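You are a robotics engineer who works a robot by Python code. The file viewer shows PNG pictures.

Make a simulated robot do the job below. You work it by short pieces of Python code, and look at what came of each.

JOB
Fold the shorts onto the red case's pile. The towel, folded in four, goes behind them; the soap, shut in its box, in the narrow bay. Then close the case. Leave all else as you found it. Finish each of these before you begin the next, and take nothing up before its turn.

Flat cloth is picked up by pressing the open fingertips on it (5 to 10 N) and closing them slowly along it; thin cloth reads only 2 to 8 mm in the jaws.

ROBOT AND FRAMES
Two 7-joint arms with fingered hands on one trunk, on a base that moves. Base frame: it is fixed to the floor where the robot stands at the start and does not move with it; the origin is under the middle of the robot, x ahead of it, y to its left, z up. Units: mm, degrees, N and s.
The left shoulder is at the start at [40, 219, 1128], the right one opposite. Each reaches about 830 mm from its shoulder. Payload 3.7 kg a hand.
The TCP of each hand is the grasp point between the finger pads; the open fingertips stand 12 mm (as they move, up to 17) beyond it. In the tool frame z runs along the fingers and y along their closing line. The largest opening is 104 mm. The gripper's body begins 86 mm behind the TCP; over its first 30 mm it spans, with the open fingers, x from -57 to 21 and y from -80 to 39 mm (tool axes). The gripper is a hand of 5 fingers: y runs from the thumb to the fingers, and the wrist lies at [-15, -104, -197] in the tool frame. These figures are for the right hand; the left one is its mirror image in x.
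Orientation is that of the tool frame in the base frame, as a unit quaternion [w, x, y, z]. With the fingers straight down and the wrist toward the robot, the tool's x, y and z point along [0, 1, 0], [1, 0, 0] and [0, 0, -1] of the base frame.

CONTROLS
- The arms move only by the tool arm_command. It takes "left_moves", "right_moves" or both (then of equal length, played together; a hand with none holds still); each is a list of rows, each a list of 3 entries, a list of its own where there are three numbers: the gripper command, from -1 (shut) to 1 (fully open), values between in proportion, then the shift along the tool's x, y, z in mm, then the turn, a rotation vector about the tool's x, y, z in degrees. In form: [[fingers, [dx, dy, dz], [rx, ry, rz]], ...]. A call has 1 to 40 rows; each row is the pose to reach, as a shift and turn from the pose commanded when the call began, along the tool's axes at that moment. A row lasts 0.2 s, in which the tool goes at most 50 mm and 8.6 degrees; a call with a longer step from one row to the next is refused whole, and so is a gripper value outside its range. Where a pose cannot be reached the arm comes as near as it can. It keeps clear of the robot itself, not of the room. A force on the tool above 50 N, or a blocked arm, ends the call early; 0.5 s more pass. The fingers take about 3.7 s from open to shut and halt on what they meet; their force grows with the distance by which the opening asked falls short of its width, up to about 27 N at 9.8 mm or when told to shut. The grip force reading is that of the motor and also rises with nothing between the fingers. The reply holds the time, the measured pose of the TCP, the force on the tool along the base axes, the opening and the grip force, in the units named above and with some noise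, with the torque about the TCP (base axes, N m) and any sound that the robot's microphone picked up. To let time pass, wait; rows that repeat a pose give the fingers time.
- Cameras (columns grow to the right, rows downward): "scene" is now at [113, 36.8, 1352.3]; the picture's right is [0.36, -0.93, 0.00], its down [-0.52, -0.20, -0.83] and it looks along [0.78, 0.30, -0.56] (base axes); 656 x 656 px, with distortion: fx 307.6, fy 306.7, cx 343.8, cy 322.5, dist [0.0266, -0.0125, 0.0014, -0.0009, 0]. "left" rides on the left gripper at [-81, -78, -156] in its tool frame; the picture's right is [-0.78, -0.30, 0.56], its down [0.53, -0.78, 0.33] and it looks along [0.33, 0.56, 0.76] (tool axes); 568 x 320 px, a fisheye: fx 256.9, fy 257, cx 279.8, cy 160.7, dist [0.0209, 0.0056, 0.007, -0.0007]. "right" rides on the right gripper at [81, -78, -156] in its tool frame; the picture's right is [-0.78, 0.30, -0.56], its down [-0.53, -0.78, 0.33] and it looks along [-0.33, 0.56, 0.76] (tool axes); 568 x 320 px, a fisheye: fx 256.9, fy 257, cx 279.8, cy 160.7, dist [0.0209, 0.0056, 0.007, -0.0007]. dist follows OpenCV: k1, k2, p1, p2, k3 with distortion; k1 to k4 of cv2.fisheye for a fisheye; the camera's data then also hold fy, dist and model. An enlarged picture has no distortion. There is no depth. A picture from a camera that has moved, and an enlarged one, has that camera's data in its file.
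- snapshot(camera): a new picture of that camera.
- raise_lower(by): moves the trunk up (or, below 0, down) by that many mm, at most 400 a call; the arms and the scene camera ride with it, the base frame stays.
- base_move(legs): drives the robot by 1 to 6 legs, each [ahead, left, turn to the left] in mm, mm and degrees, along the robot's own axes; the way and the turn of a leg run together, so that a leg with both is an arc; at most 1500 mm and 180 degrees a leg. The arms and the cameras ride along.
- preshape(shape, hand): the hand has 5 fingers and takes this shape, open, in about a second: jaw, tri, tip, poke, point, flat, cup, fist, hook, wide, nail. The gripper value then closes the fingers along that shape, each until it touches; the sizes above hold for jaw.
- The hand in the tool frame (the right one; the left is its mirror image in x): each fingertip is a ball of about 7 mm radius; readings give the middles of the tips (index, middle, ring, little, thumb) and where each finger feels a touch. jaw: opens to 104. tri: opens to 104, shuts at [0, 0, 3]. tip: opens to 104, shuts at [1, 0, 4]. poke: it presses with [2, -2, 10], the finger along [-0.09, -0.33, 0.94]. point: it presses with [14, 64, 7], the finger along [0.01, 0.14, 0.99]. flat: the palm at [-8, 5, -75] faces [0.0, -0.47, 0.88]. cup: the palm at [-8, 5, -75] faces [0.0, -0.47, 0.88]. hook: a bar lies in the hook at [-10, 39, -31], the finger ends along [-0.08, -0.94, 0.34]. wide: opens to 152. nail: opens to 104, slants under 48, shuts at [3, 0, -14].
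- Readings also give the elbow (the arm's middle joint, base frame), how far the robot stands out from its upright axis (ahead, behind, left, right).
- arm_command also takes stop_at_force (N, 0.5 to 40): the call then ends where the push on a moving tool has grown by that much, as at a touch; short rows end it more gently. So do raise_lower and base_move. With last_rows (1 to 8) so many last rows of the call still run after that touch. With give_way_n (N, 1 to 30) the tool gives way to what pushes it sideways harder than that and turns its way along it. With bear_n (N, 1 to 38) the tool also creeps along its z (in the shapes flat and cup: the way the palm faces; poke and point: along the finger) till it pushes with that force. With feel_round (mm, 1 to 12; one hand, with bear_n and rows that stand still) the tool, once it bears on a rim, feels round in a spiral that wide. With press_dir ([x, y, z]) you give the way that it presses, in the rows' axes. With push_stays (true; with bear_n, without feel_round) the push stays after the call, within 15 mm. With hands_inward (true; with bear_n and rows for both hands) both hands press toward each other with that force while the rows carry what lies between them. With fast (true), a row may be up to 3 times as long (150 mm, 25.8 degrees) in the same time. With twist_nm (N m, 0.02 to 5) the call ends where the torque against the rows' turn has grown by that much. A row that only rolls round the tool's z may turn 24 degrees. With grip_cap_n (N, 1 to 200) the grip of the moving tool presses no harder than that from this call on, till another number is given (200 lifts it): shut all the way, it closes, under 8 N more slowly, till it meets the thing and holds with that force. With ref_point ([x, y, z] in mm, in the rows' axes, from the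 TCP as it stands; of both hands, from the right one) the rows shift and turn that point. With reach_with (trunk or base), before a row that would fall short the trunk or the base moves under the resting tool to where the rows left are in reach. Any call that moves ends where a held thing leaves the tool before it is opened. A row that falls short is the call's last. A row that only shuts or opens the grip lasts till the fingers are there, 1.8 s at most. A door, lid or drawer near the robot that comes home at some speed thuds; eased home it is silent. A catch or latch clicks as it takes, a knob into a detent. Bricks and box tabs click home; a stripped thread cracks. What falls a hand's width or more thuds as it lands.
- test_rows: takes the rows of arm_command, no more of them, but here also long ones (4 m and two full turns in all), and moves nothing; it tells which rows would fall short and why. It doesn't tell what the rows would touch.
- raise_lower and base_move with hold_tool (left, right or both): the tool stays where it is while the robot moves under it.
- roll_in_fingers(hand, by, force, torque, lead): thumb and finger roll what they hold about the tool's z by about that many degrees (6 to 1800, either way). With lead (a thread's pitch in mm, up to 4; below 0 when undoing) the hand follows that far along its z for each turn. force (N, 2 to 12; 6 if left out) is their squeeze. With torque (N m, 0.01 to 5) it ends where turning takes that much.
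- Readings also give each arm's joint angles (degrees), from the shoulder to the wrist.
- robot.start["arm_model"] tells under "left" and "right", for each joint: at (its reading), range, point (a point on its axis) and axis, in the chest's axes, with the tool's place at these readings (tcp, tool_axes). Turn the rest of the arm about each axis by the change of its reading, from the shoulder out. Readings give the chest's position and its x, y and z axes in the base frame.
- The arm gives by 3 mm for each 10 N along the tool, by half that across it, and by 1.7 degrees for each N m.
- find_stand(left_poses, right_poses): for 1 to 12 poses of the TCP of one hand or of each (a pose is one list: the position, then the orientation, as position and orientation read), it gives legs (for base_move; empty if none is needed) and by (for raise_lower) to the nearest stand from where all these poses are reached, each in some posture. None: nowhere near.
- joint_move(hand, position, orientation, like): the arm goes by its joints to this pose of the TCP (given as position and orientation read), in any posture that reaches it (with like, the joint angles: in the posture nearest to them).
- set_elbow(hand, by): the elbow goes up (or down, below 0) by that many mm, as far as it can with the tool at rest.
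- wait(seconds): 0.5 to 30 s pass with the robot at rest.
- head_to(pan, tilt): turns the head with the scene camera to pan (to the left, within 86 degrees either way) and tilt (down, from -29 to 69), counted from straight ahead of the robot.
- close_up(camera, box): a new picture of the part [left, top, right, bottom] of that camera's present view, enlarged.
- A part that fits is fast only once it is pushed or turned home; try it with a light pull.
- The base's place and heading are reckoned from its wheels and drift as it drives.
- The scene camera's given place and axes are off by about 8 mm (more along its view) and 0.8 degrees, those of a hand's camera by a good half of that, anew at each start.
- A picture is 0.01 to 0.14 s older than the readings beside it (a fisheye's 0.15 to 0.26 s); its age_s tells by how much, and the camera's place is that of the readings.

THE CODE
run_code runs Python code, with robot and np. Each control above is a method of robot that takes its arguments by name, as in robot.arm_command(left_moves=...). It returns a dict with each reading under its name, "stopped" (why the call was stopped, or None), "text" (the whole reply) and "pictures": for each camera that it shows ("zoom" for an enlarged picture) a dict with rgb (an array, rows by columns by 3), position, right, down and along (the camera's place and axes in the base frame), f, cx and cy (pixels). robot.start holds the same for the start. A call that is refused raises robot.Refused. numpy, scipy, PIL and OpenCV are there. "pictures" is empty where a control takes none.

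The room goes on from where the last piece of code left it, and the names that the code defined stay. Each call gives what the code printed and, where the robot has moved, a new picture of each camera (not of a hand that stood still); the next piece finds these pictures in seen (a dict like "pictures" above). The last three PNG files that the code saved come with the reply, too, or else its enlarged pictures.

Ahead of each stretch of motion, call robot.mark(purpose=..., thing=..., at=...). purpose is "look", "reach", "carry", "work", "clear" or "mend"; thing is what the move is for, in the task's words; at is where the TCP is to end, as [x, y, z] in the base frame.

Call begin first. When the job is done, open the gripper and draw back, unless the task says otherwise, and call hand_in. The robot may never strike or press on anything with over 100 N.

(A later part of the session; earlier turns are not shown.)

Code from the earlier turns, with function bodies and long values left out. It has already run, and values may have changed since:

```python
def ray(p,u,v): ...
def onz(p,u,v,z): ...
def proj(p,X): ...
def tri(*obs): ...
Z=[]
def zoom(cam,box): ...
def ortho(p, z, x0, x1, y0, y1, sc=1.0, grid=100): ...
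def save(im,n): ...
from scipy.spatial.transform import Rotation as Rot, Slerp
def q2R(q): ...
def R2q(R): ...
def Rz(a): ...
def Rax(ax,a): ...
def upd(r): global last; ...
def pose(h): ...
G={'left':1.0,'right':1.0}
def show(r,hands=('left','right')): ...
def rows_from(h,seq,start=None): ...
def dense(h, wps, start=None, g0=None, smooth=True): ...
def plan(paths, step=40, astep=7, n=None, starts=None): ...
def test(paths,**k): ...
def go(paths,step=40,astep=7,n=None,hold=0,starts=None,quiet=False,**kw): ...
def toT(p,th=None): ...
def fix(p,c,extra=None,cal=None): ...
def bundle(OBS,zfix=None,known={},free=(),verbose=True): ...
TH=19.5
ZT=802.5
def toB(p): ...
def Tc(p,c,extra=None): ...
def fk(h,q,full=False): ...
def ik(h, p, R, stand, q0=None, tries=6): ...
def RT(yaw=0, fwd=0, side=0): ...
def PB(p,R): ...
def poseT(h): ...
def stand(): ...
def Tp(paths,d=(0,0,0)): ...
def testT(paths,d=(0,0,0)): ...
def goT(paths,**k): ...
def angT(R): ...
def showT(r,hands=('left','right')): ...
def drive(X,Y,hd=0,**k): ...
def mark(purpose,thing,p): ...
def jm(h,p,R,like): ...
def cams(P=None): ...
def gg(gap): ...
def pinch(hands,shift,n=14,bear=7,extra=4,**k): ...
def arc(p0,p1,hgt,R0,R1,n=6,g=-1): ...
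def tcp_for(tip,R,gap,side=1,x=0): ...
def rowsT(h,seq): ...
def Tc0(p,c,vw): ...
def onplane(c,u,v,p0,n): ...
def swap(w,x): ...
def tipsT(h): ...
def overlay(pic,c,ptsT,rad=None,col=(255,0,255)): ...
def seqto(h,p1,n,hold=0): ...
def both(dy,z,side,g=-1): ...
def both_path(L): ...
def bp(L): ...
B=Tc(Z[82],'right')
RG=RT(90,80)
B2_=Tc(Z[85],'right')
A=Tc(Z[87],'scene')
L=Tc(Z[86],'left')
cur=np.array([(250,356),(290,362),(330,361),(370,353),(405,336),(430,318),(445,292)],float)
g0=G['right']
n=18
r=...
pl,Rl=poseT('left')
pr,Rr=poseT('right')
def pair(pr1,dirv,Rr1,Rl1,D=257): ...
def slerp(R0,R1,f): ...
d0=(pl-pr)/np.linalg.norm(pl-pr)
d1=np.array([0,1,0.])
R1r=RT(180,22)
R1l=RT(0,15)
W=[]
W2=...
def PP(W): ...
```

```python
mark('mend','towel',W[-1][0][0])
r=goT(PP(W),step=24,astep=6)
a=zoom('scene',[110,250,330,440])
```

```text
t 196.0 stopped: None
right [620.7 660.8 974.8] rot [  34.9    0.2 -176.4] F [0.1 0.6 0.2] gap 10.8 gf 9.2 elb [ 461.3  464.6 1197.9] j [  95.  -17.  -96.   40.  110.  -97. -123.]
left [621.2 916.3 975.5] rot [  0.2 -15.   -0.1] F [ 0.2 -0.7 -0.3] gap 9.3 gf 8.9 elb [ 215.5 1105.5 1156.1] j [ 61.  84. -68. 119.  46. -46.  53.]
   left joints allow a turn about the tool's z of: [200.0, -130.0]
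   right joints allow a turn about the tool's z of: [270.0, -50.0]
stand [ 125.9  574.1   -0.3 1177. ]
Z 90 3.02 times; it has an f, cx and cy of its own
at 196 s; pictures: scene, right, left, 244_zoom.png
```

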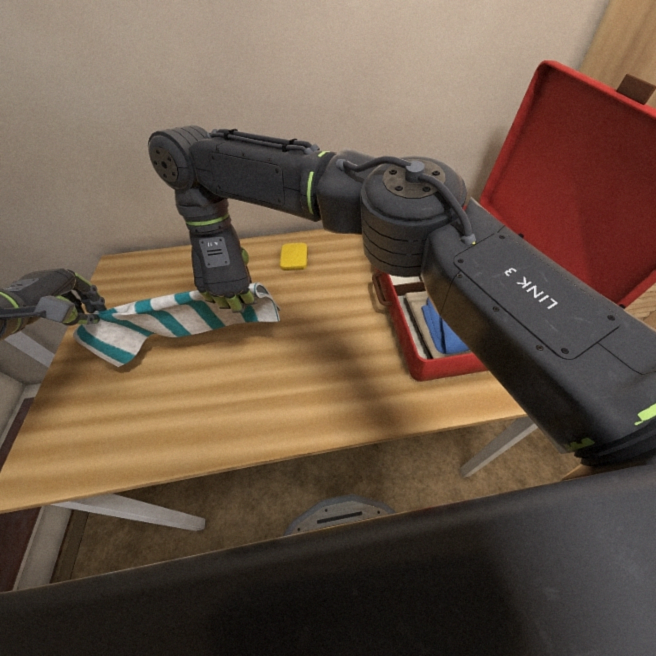

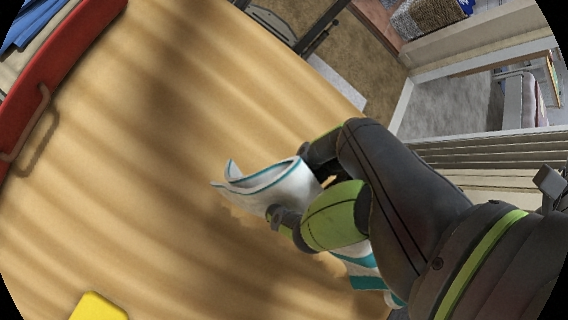

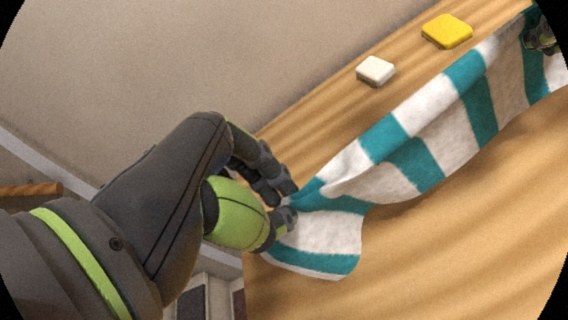

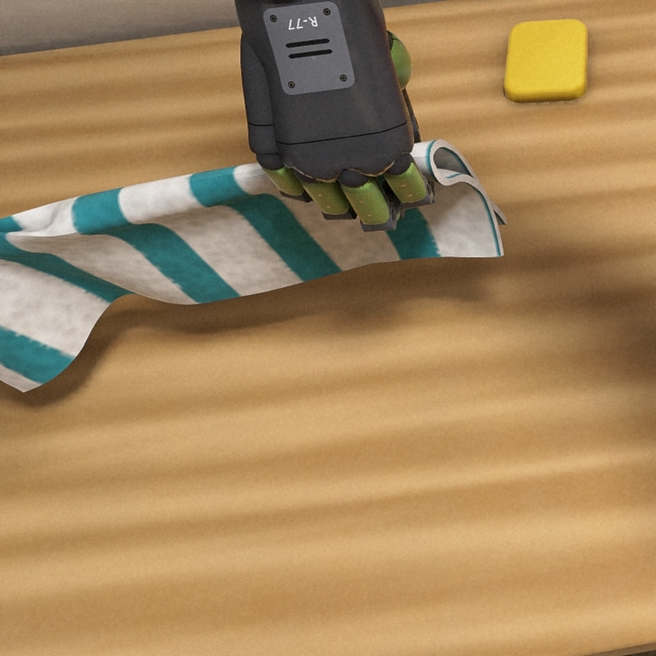

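```python
K=cams();A=Tc(Z[90],'scene');pl,_=poseT('left')
X,e=tri((A,25,391),(K['left'],341,280));print(X,e,X-pl)
X,e=tri((K['scene'],75,336),(K['left'],260,254));print(X,e,X-pl)
X,e=tri((A,125,295),(K['left'],372,207));print(X,e,X-pl)
X,e=tri((A,503,256),(K['right'],231,160));print(X,e,X-poseT('right')[0])
z=zoom('left',[230,160,390,300]);a=zoom('scene',[50,280,170,390])
```

```text
[600.4 942.2 840. ] [1.7, 1.7] [ -20.8   25.9 -135.5]
[ 657.2 1015.2  882.8] [0.8, 0.8] [ 36.   98.9 -92.7]
[645.7 871.9 871. ] [2.3, 2.3] [  24.5  -44.4 -104.5]
[599.7 618.  907.5] [5.0, 5.0] [-21.  -42.8 -67.3]
Z 91 3.06 times; it has an f, cx and cy of its own
Z 92 5.60 times; it has an f, cx and cy of its own
at 197 s; pictures: 246_zoom.png, 247_zoom.png
```

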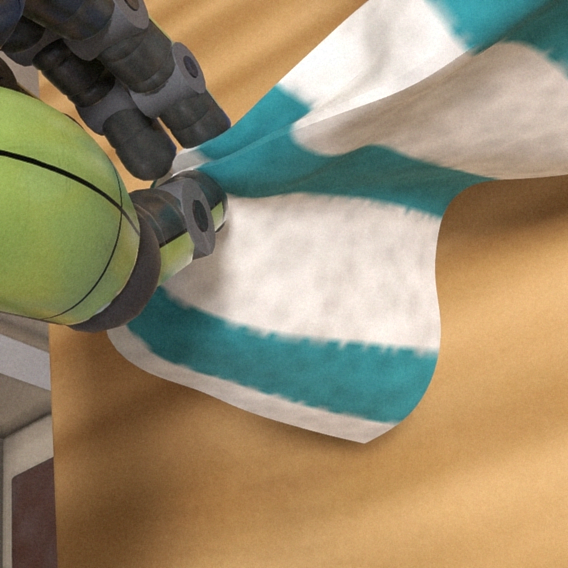

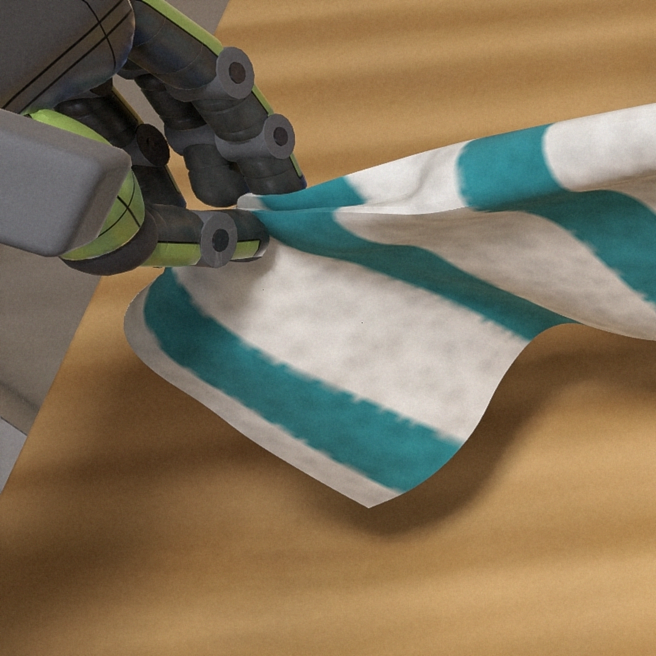

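```python
def lr(l,dx,dz,leanl,leanr,g=-1,D=256):
    l=np.array(l,float);dy=np.sqrt(D*D-dx*dx-dz*dz);return (l+[dx,-dy,dz],RT(180,leanr),g),(l,RT(0,leanl),g)
W1=[lr([621,908,942],0,-8,14,24),lr([615,868,926],4,-14,14,28),lr([600,822,908],8,-20,18,36)]
W2=[lr([568,795,880],14,-20,28,46),lr([533,785,853],20,-14,39,52),lr([508,783,838],24,-7,45,55)]
t=testT(PP(W1+W2))
if 'every row' in t['text']:
    mark('work','towel',W1[-1][1][0])
    r=goT(PP(W1),step=11,astep=3)
    z=zoom('left',[230,160,390,300]);a=zoom('scene',[130,290,370,450])
```

```text
every row is in reach
t 200.9 stopped: None
right [607.6 566.  888.9] rot [-54.8  -0.2 171.1] F [0.2 0.5 0.5] gap 10.4 gf 9.1 elb [ 481.2  328.2 1150. ] j [  86.    8.  -97.   83.   88.  -83. -105.]
left [599.  821.4 907.8] rot [ -0.1 -18.   -0.1] F [ 0.3 -0.5 -0.2] gap 9.3 gf 8.8 elb [ 259.  1087.8 1105.9] j [ 51.  72. -72. 128.  15. -57.  77.]
   left joints allow a turn about the tool's z of: [40.0, -100.0]
   right joints allow a turn about the tool's z of: [210.0, -120.0]
stand [ 125.8  574.1   -0.3 1176.3]
Z 93 3.06 times; it has an f, cx and cy of its own
Z 94 2.76 times; it has an f, cx and cy of its own
at 201 s; pictures: scene, right, left, 250_zoom.png, 251_zoom.png
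```

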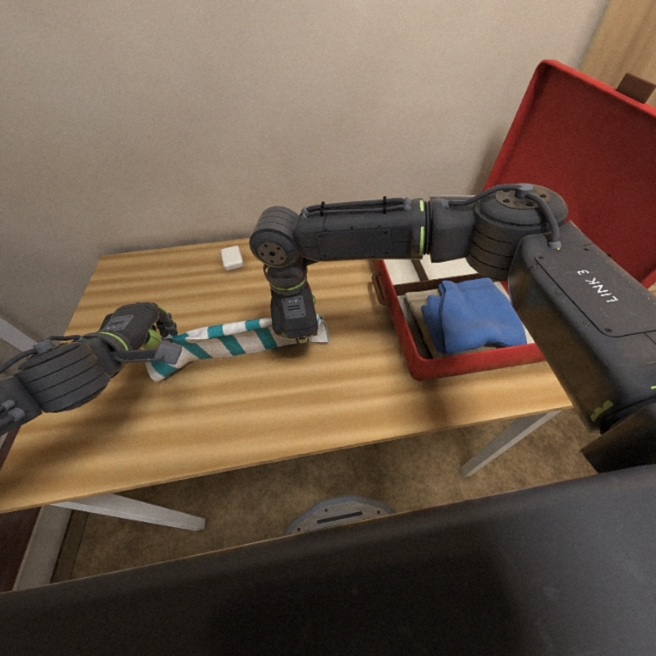

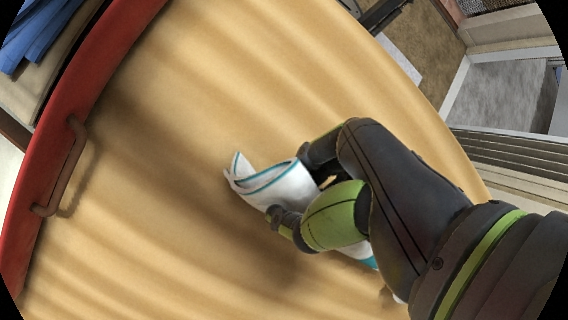

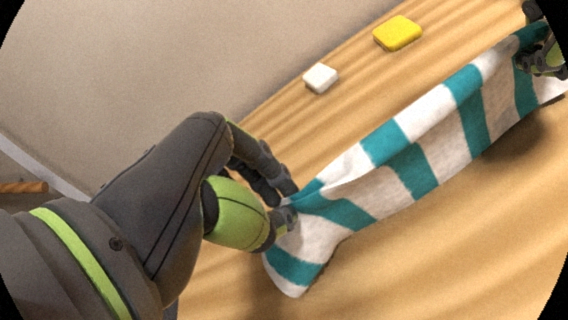

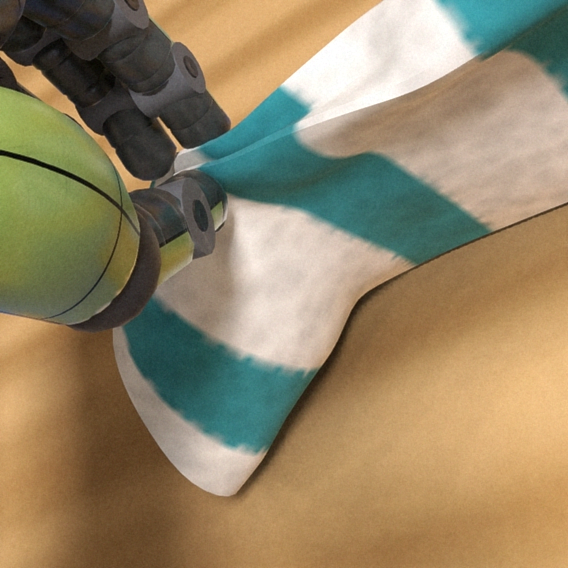

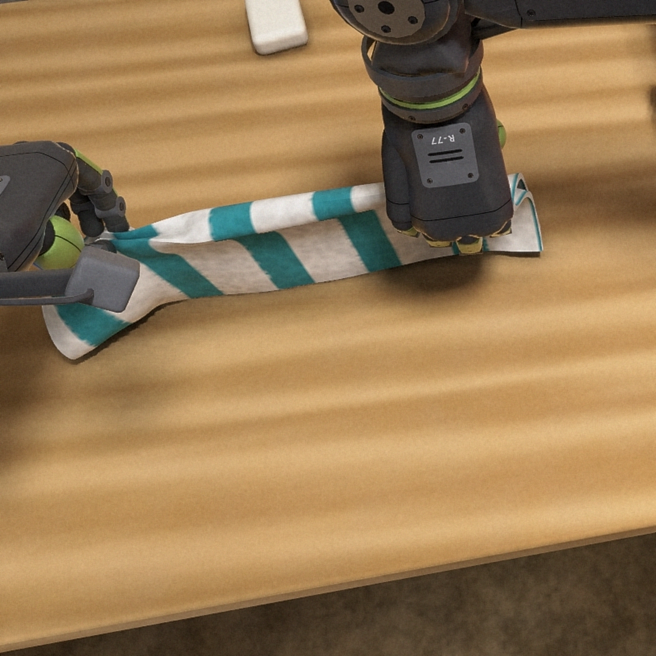

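```python
W1=[lr([575,812,909],8,-26,19,40),lr([545,800,905],12,-28,22,46)]
W2=[lr([510,792,880],16,-22,30,50),lr([478,788,854],21,-14,39,53),lr([455,787,838],24,-7,45,55)]
t=testT(PP(W1+W2))
if 'every row' in t['text']:
    mark('work','towel',W1[-1][1][0])
    r=goT(PP(W1),step=10,astep=3)
    z=zoom('left',[230,160,390,300]);a=zoom('scene',[130,290,370,450])
```

```text
every row is in reach
t 203.0 stopped: None
right [556.5 545.6 877.8] rot [  70.5    0.3 -165.5] F [ 0.6 -0.6  0.7] gap 10.4 gf 8.9 elb [ 476.5  297.1 1151.1] j [  86.   14. -102.  105.   74.  -80.  -86.]
left [544.8 799.2 905.2] rot [ -0.1 -21.6  -0.1] F [ 0.4 -0.  -0.3] gap 9.5 gf 9.4 elb [ 242.3 1091.7 1104.9] j [ 45.  75. -76. 140.  -0. -64.  88.]
   left joints allow a turn about the tool's z of: [50.0, -50.0]
   right joints allow a turn about the tool's z of: [210.0, -120.0]
stand [ 125.7  574.1   -0.3 1176.7]
Z 95 3.06 times; it has an f, cx and cy of its own
Z 96 2.76 times; it has an f, cx and cy of its own
at 203 s; pictures: scene, right, left, 255_zoom.png, 256_zoom.png
```

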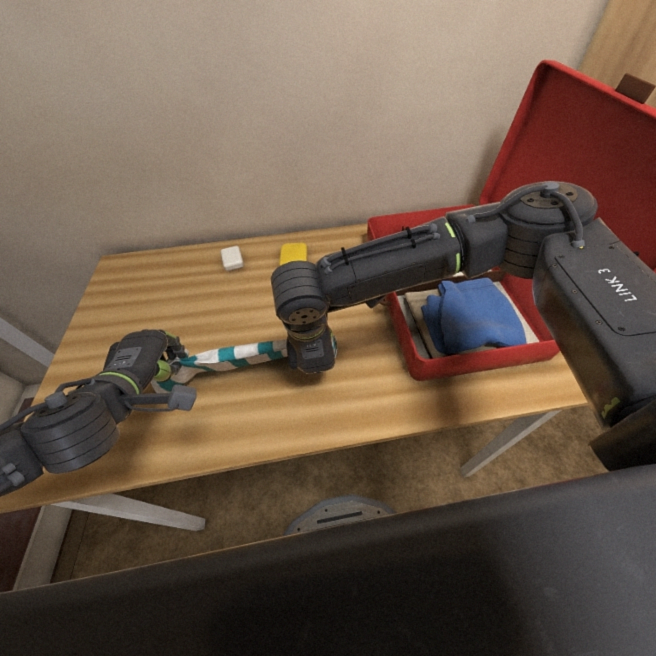

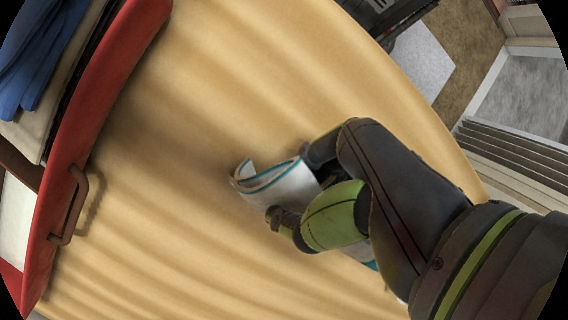

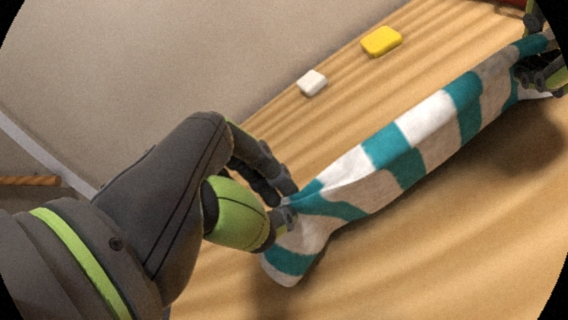

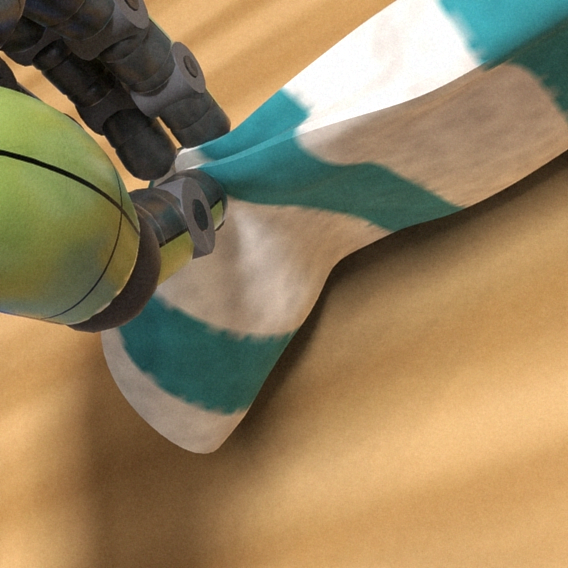

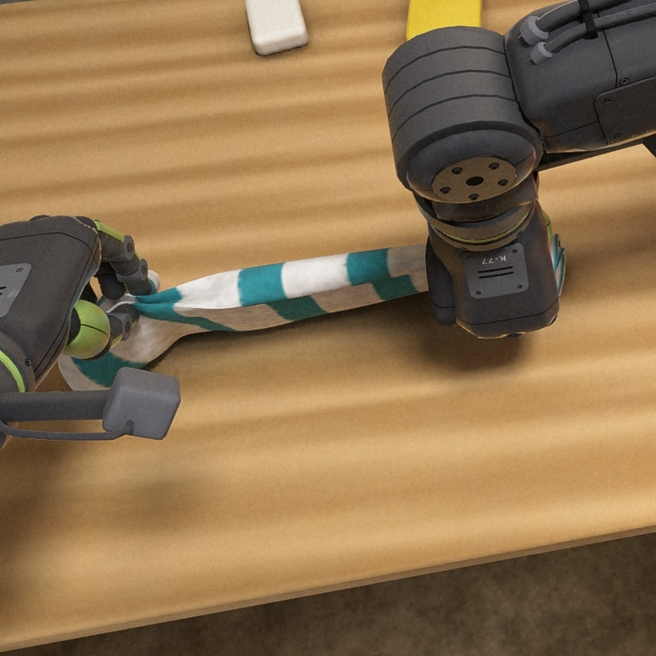

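```python
z=zoom('right',[210,130,320,230]);z2=zoom('left',[470,20,568,130])
B=Tc(z,'right');pr,Rr=poseT('right')
```

```text
Z 97 4.96 times; it has an f, cx and cy of its own
Z 98 1.11 times; it has an f, cx and cy of its own
at 203 s; pictures: 258_zoom.png, 259_zoom.png
```

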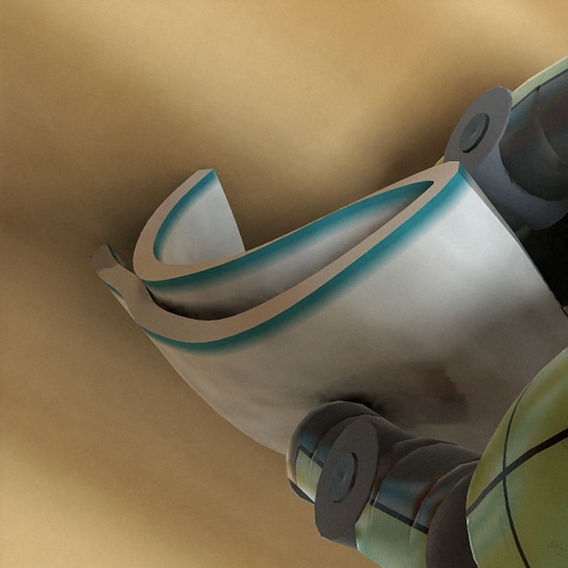

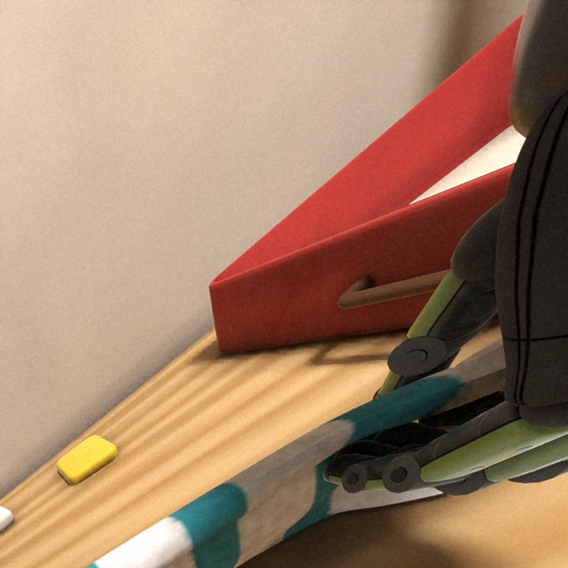

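```python
for off in(28,40):
    print(off)
    print('lower',onplane(B,[450,380,300,230,170,146,150,172,205],[168,195,228,258,274,262,232,198,173],pr-[0,off,0],np.array([0,1.,0]))[:,[0,2]].round(0).tolist())
    print('upper',onplane(B,[450,380,300,230,170,135,100],[168,235,295,327,328,300,255],pr-[0,off,0],np.array([0,1.,0]))[:,[0,2]].round(0).tolist())
print(pr,tipsT('right'))
```

```text
28
lower [[513.0, 914.0], [522.0, 902.0], [535.0, 886.0], [548.0, 869.0], [563.0, 848.0], [569.0, 830.0], [567.0, 818.0], [560.0, 816.0], [550.0, 825.0]]
upper [[513.0, 914.0], [525.0, 910.0], [538.0, 902.0], [551.0, 888.0], [564.0, 866.0], [572.0, 840.0], [584.0, 795.0]]
40
lower [[510.0, 944.0], [517.0, 934.0], [527.0, 922.0], [537.0, 908.0], [548.0, 892.0], [553.0, 878.0], [552.0, 869.0], [546.0, 867.0], [539.0, 874.0]]
upper [[510.0, 944.0], [519.0, 940.0], [529.0, 934.0], [539.0, 923.0], [549.0, 906.0], [556.0, 885.0], [565.0, 851.0]]
[556.5 545.6 877.8] [[550.7 539.3 867.3]
 [550.7 556.5 868.5]
 [550.7 572.5 871.1]
 [540.9 587.6 879.1]
 [562.8 543.8 882.1]]
at 203 s; pictures: none, as the robot has not moved
```

```python
W1=[lr([530,796,898],13,-38,25,46),lr([490,790,874],17,-19,33,48)]
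W2=[lr([462,787,852],21,-10,40,53),lr([445,787,838],24,-7,45,55)]
t=testT(PP(W1+W2))
if 'every row' in t['text']:
    mark('work','towel',W1[-1][1][0])
    r=goT(PP(W1),step=9,astep=3)
    z=zoom('right',[210,130,320,230]);z=zoom('left',[230,160,390,300]);a=zoom('scene',[130,320,370,480])
```

```text
every row is in reach
t 205.6 stopped: None
right [507.2 535.5 854.7] rot [-72.7  -0.  164.7] F [ 0.6 -0.   0.6] gap 10.4 gf 9.6 elb [ 473.5  291.7 1133. ] j [  83.   15. -106.  115.   66.  -81.  -75.]
left [490.1 790.3 873.5] rot [  0.1 -33.2   0.1] F [ 0.7 -0.1 -0.3] gap 9.6 gf 9.4 elb [ 218.3 1089.4 1077.9] j [ 28.  73. -85. 142. -40. -72. 104.]
   left joints allow a turn about the tool's z of: [60.0, -110.0]
   right joints allow a turn about the tool's z of: [220.0, -100.0]
stand [ 125.7  574.1   -0.3 1176.8]
Z 99 4.96 times; it has an f, cx and cy of its own
Z 100 3.06 times; it has an f, cx and cy of its own
Z 101 2.76 times; it has an f, cx and cy of its own
at 206 s; pictures: scene, right, left, 262_zoom.png, 263_zoom.png, 264_zoom.png
```

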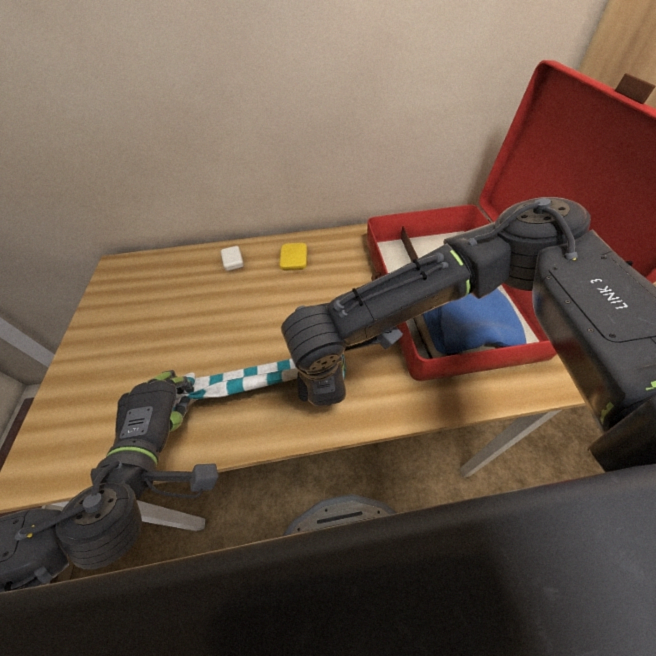

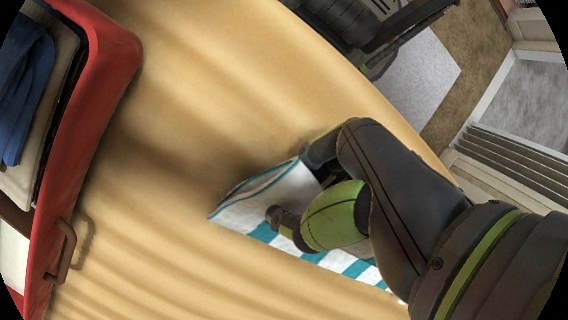

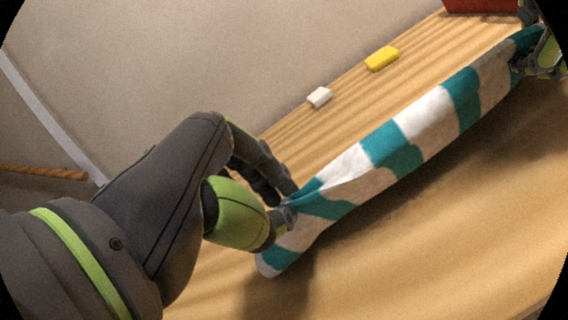

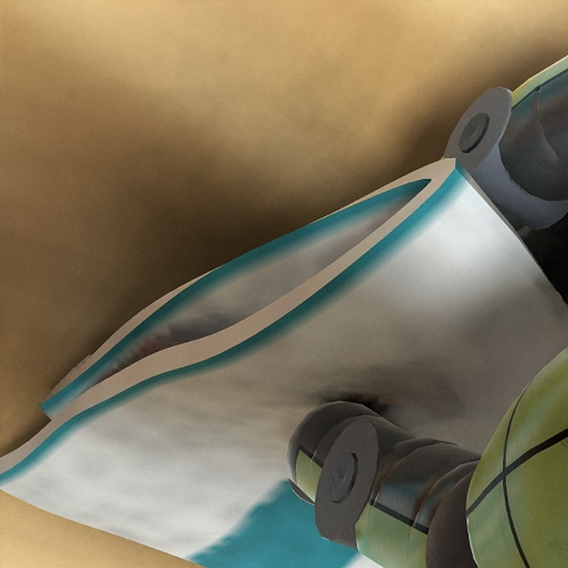

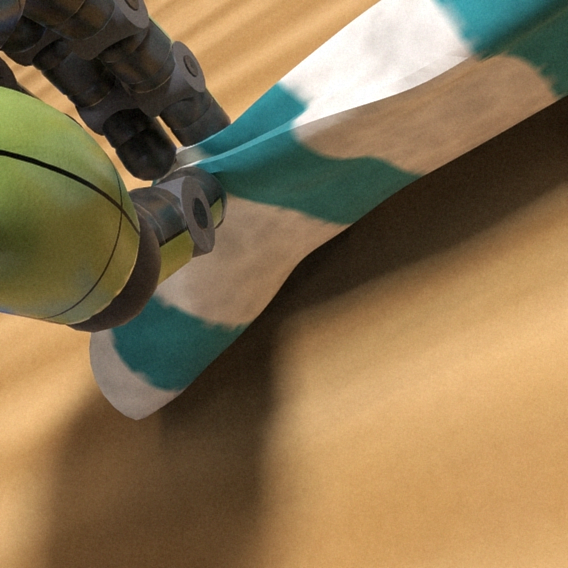

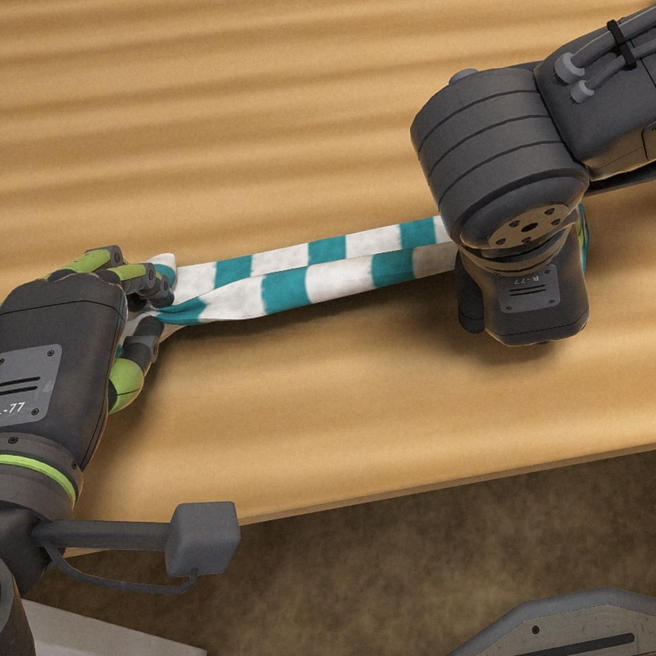

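```python
W2=[lr([468,788,853],21,-11,40,53),lr([452,788,838],24,-6,45,55)]
W3=[((np.array([474,532,835]),RT(180,55),gg(32)),(np.array([451,788,840]),RT(0,45),gg(32))),
    ((np.array([440,530,852]),RT(180,55),gg(44)),(np.array([428,792,850]),RT(0,45),gg(44))),
    ((np.array([412,520,885]),RT(176,50),gg(52)),(np.array([425,830,885]),RT(-5,42),gg(52)))]
testT(PP(W2+W3))
```

```text
every row is in reach
at 206 s; pictures: scene
```

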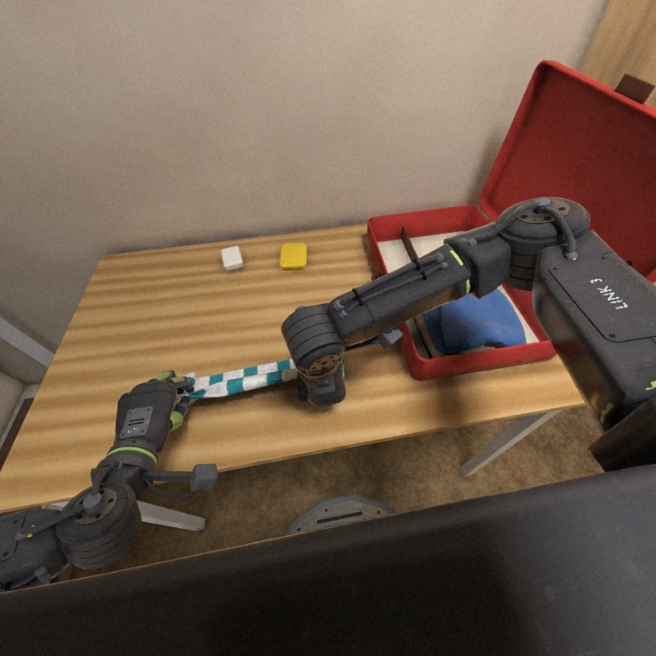

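```python
mark('work','towel',W2[-1][1][0])
r=goT(PP(W2),step=10,astep=3)
mark('clear','towel',W3[-1][1][0])
def relseq(h,i):
    p,R=poseT(h);w=[x[i] for x in W3]
    seq=[(p+(w[0][0]-p)*(k+1)/5,w[0][1],w[0][2]) for k in range(5)]
    return seq
pre={h:rowsT(h,relseq(h,i)) for i,h in enumerate(('right','left'))}
G['left']=G['right']=gg(32)
sq=plan(Tp(PP(W3[1:])),step=10,astep=4,starts={h:(toB(W3[0][i][0]),Rz(TH)@W3[0][i][1]) for i,h in enumerate(('right','left'))})
r=upd(robot.arm_command(**{h+'_moves':pre[h]+rows_from(h,sq[h]) for h in sq}));G['left']=G['right']=gg(52);showT(r)
a=zoom('scene',[130,320,370,480])
```

```text
t 207.4 stopped: None
right [476.3 533.1 832. ] rot [  83.4   -0.1 -159.5] F [ 0.7 -0.6  0.5] gap 10.4 gf 9.5 elb [ 472.2  305.9 1107.1] j [  79.   12. -112.  122.   52.  -85.  -63.]
left [452.5 787.7 838.3] rot [ -0. -45.  -0.] F [ 0.6  0.1 -0.2] gap 9.7 gf 8.4 elb [ 207.2 1076.6 1040.2] j [ 18.  67. -93. 131. -69. -81. 116.]
   left joints allow a turn about the tool's z of: [80.0, -140.0]
   right joints allow a turn about the tool's z of: [250.0, -90.0]
stand [ 125.7  574.1   -0.3 1176.6]
t 211.7 stopped: None
left [425.4 830.4 883.9] rot [  2.  -41.8  -4.7] F [ 0.6  0.7 -0.2] gap 51.4 gf 0.0 elb [ 177.4 1106.3 1129.8] j [ 16.  85. -94. 141. -72. -75. 119.]
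right [411.6 520.4 884.4] rot [-74.9  -2.2 159.5] F [ 0.8 -1.1  0.6] gap 51.1 gf 0.1 elb [ 475.   301.9 1125.9] j [  82.   13. -105.  135.   61.  -91.  -52.]
   left joints allow a turn about the tool's z of: [80.0, -10.0]
   right joints allow a turn about the tool's z of: [20.0, -80.0]
stand [ 125.7  574.1   -0.3 1176.5]
Z 102 2.76 times; it has an f, cx and cy of its own
at 212 s; pictures: scene, right, left, 270_zoom.png
```

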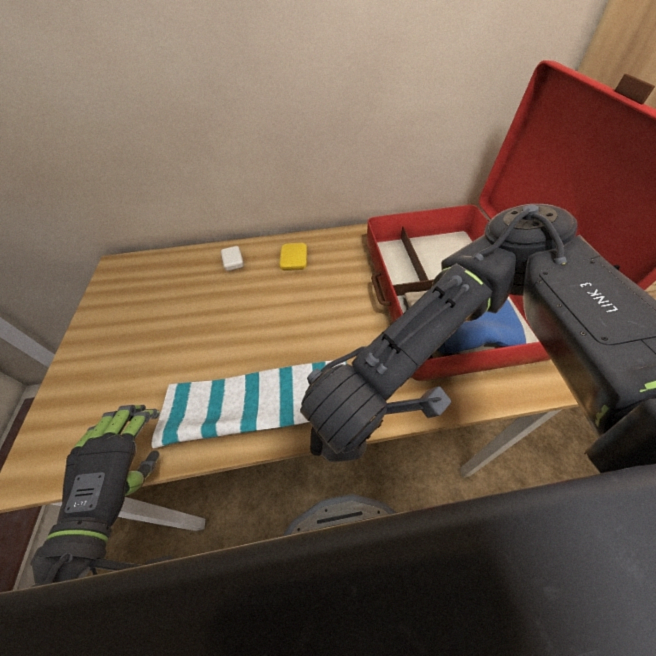

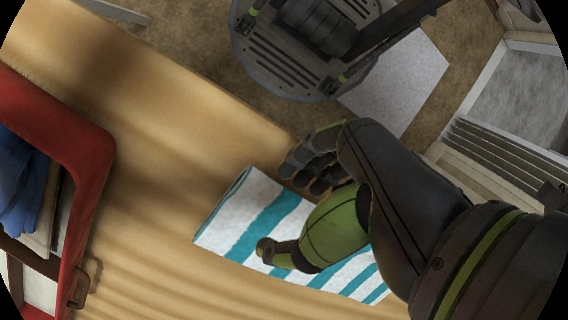

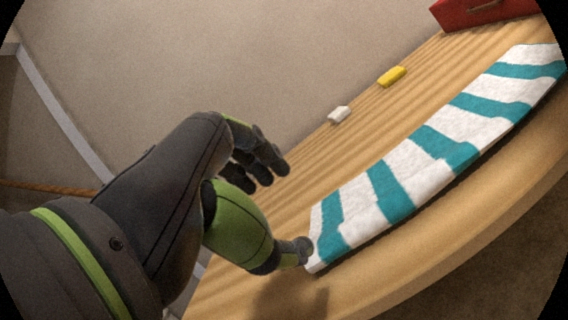

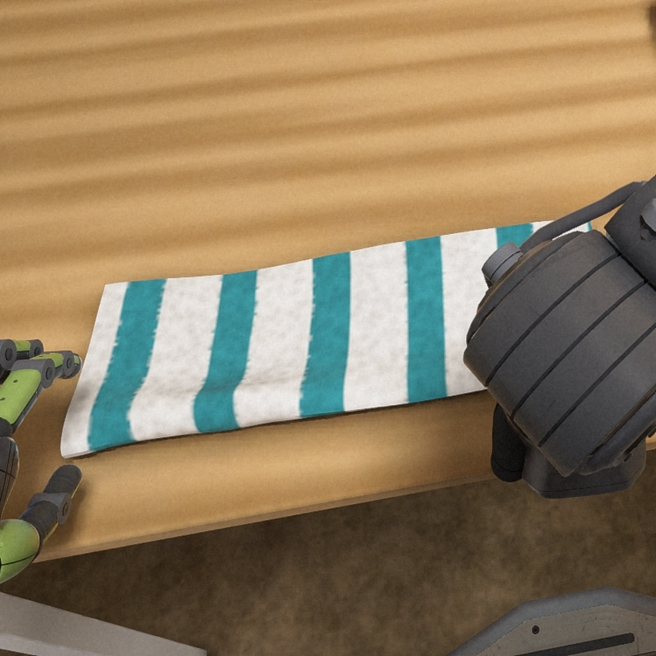

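```python
K=cams();A=Tc(Z[102],'scene')
save(np.vstack([ortho(A,ZT+8,390,600,480,900,2,grid=50),ortho(K['right'],ZT+8,390,600,480,900,2,grid=50)]),'o1.png')
z=zoom('right',[180,150,290,260]);save(z['rgb'],'z1.png');z=zoom('left',[290,170,400,290]);save(z['rgb'],'z2.png')
```

```text
Z 103 4.70 times; it has an f, cx and cy of its own
Z 104 3.98 times; it has an f, cx and cy of its own
at 212 s; pictures: o1.png, z1.png, z2.png
```

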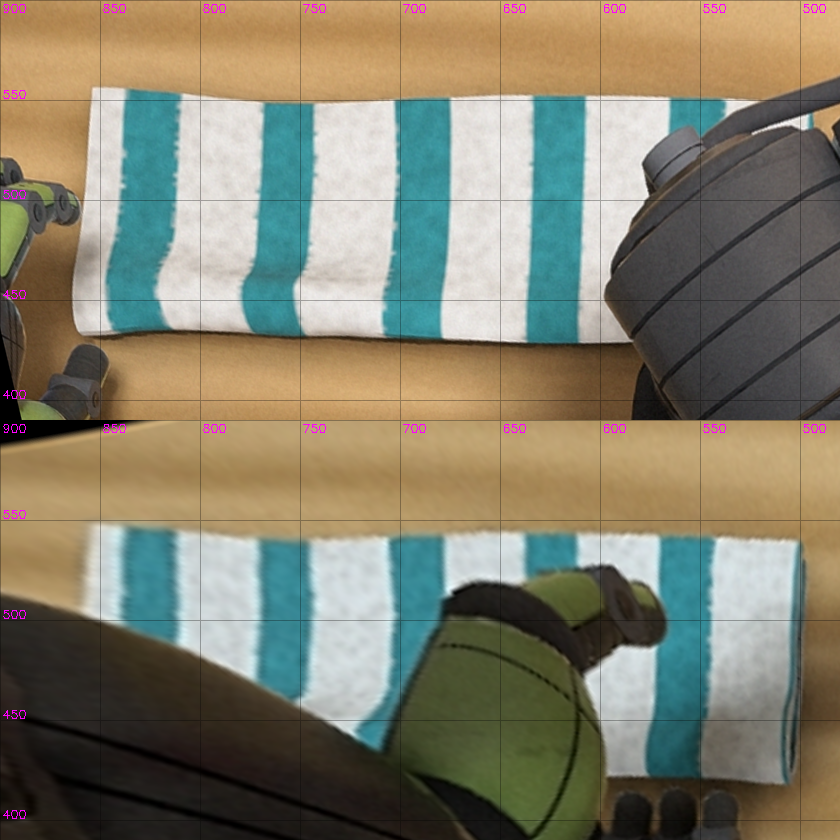

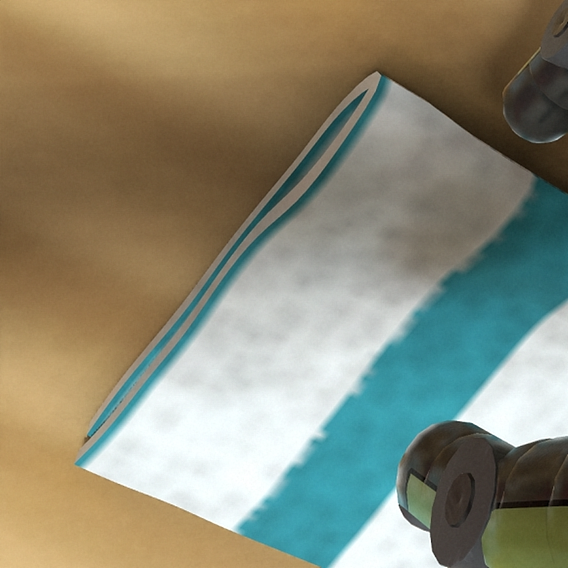

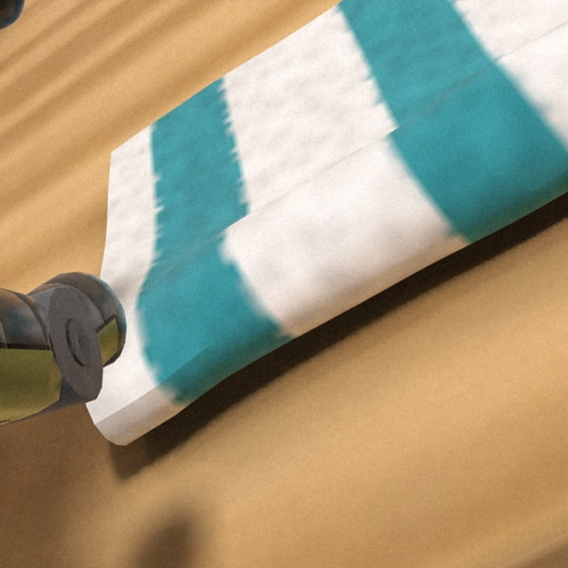

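```python
RP=RT(91.5)
path={'right':[([440,570,900],RT(150,32),gg(64)),([478,660,880],RT(105,6),gg(74)),([481,684,836],RP,gg(76))],
'left':[([460,890,915],RT(-8,32),gg(52)),([510,950,940],RT(-12,20),gg(52)),([520,965,945],RT(-14,16),gg(52))]}
t=testT(path)
if 'every row' in t['text']:
    mark('reach','towel',path['right'][-1][0])
    r=goT(path,step=34)
    KK=Tc(robot.snapshot(camera='right')['pictures']['right'],'right')
    save(ortho(KK,ZT+8,390,600,480,900,2,grid=50),'o1.png')
```

```text
left hand would fall short: row 1, 2 (row 1: joint 4 at its end (1 is at the shoulder); short by 66.0 mm and 9.0 degrees; another posture of the arm reaches the last pose; with reach_with the robot looks for a place from which the rows are in reach)
at 212 s; pictures: scene
```

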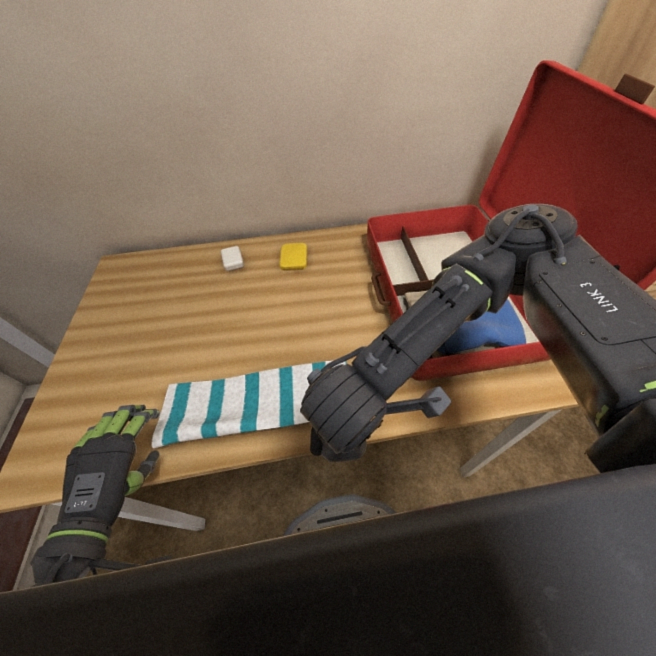

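```python
path['left']=[([510,850,895],RT(-5,36),gg(52)),([590,900,925],RT(-10,24),gg(52)),([610,915,935],RT(-12,20),gg(52))]
t=testT(path)
if 'every row' in t['text']:
    mark('reach','towel',path['right'][-1][0])
    r=goT(path,step=34)
    KK=Tc(robot.snapshot(camera='right')['pictures']['right'],'right')
    save(ortho(KK,ZT+8,390,600,480,900,2,grid=50),'o1.png')
```

```text
every row is in reach
t 215.5 stopped: None
right [481.1 684.3 835.2] rot [-0.2  0.3 91.4] F [-0.4  0.3  0.1] gap 74.4 gf 0.0 elb [ 441.8  313.4 1023.9] j [ 61.  11. -84.  96.  68. -58. -10.]
left [610.3 915.1 935.8] rot [  2.1 -20.4 -11.8] F [ 0.1  0.6 -0.5] gap 51.5 gf 0.1 elb [ 196.9 1107.6 1157.9] j [ 50.  87. -68. 118.  33. -27.  53.]
   left joints allow a turn about the tool's z of: [10.0, -130.0]
   right joints allow a turn about the tool's z of: [100.0, -100.0]
stand [ 125.9  574.1   -0.3 1176.8]
at 216 s; pictures: scene, right, left, o1.png
```

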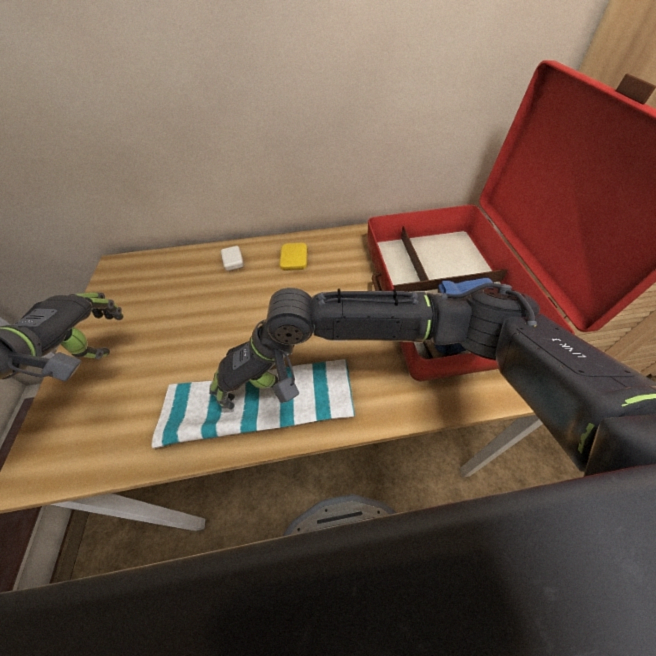

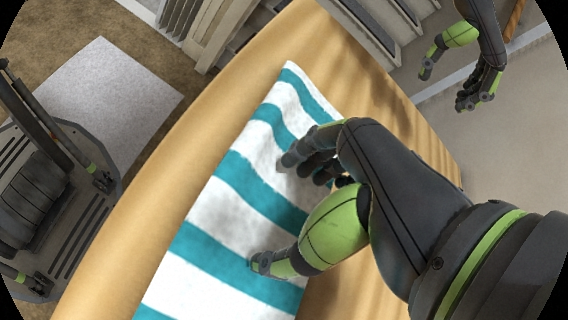

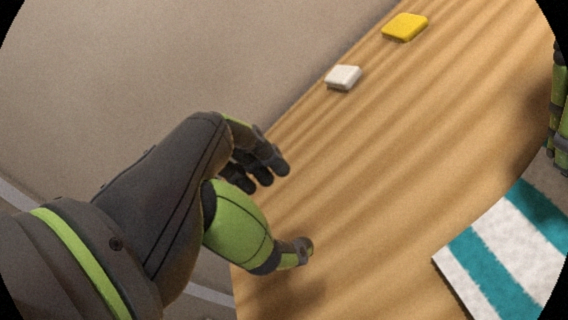

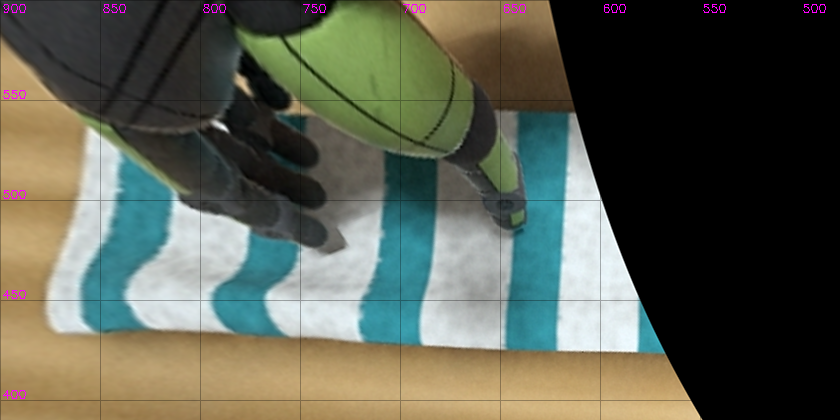

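```python
mark('work','towel',[481,686,817])
r=upd(robot.arm_command(right_moves=seqto('right',[481,686,823],4,3),bear_n=7));showT(r,('right',))
r=pinch(('right',),0,n=16,bear=7,extra=4,grip_cap_n=12)
a=zoom('scene',[150,330,370,470]);z=zoom('right',[160,70,380,320])
```

```text
t 217.4 stopped: None
right [480.7 686.7 817.8] rot [ 0.  -0.3 91.5] F [-0.4 -1.7  7.9] gap 78.0 gf 0.1 elb [ 436.3  315.4 1014.1] j [ 59.  10. -84.  94.  66. -56. -12.]
   left_mean force: [-0.06, 0.64, -0.36]
   right_mean force: [-0.11, -1.76, 8.59]
   right joints allow a turn about the tool's z of: [110.0, -90.0]
stand [ 125.7  574.1   -0.3 1176.9]
t 222.9 stopped: None
right [480.5 687.6 817.5] rot [ 0.  -0.3 91.6] F [-0.8  1.   8.2] gap 15.7 gf 12.2 elb [ 436.8  316.4 1013.9] j [ 59.  10. -84.  94.  66. -56. -12.]
   left_mean force: [0.02, 0.6, -0.41]
   right_mean force: [-0.84, 0.64, 6.78]
   right joints allow a turn about the tool's z of: [110.0, -90.0]
stand [ 125.7  574.1   -0.3 1176.9]
right [[5.7, 16.1, 3.4], [-11.0, 16.0, 3.3], [-28.2, 12.7, -0.2], [-41.6, 14.0, -11.7], [1.4, -9.6, 1.2]]
Z 105 3.01 times; it has an f, cx and cy of its own
Z 106 1.90 times; it has an f, cx and cy of its own
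at 223 s; pictures: scene, right, 282_zoom.png, 283_zoom.png
```

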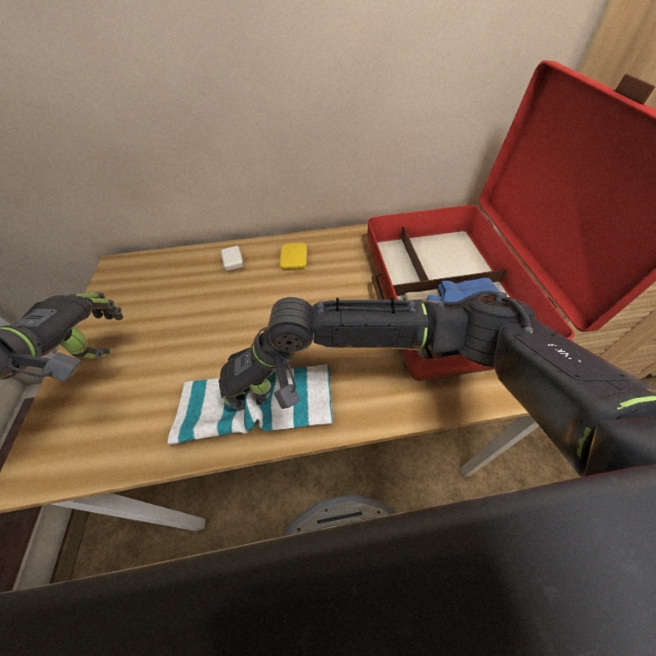

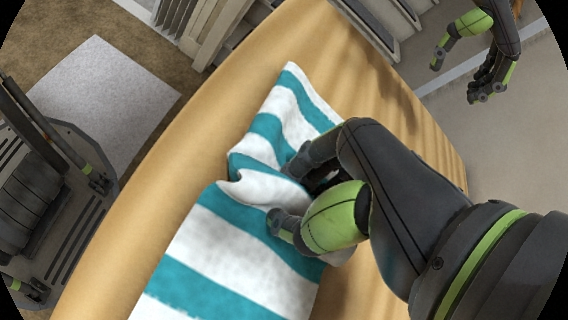

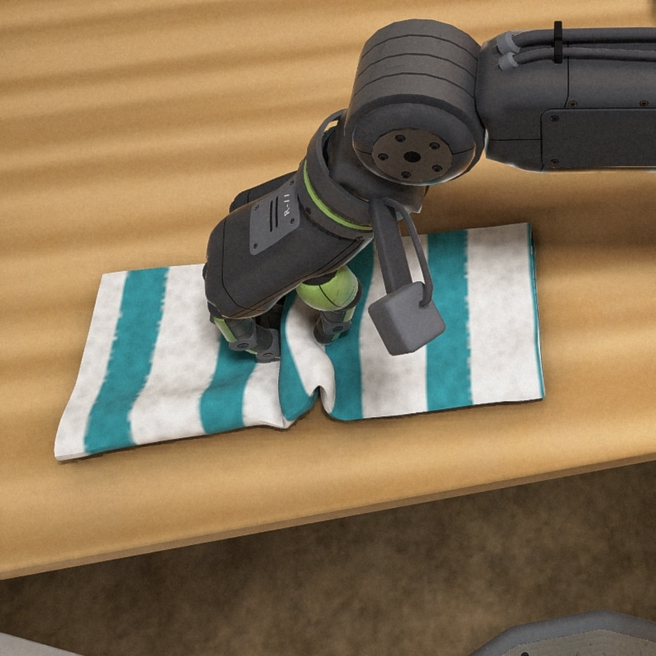

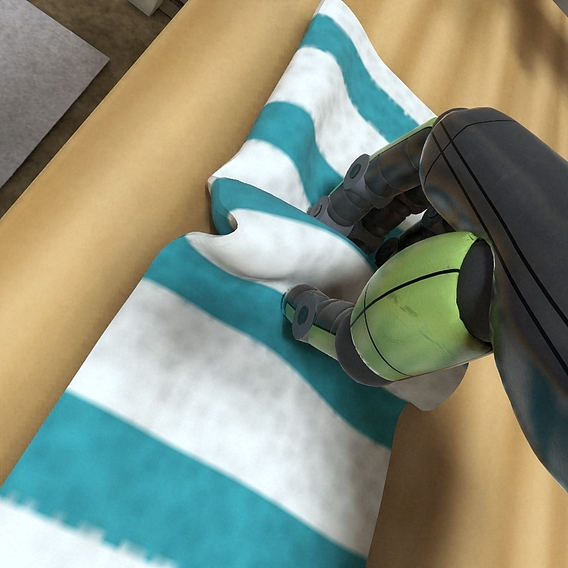

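```python
w=[([481,687,860],RP,-1),([495,680,975],RT(88,2),-1),([580,590,1060],RT(55,12),-1)]
w2=[([720,400,1075],RT(22,20),-1),([850,220,1075],RT(3,25),-1),([885,175,1060],RT(0,25),-1),([885,172,965],RT(0,22),-1),([830,172,930],RT(0,32),-1),([765,172,872],RT(0,42),-1)]
t=testT({'right':w+w2})
t=testT({'right':w})
if 'every row' in t['text']:
    mark('carry','towel',w[-1][0])
    r=goT({'right':w},step=20,astep=5)
    a=zoom('scene',[220,200,400,420]);z=zoom('left',[400,0,568,200])
```

```text
every row is in reach
every row is in reach
t 227.2 stopped: None
right [ 581.   589.2 1055.6] rot [ -6.  -11.   55.2] F [-0.2 -0.2 -0.2] gap 13.9 gf 11.4 elb [ 462.1  246.9 1138.9] j [ 82.  23. -68. 113.  60. -78.  27.]
   right joints allow a turn about the tool's z of: [150.0, -190.0]
stand [ 125.7  574.1   -0.3 1176.7]
Z 107 2.98 times; it has an f, cx and cy of its own
Z 108 0.92 times; it has an f, cx and cy of its own
at 227 s; pictures: scene, right, 288_zoom.png, 289_zoom.png
```

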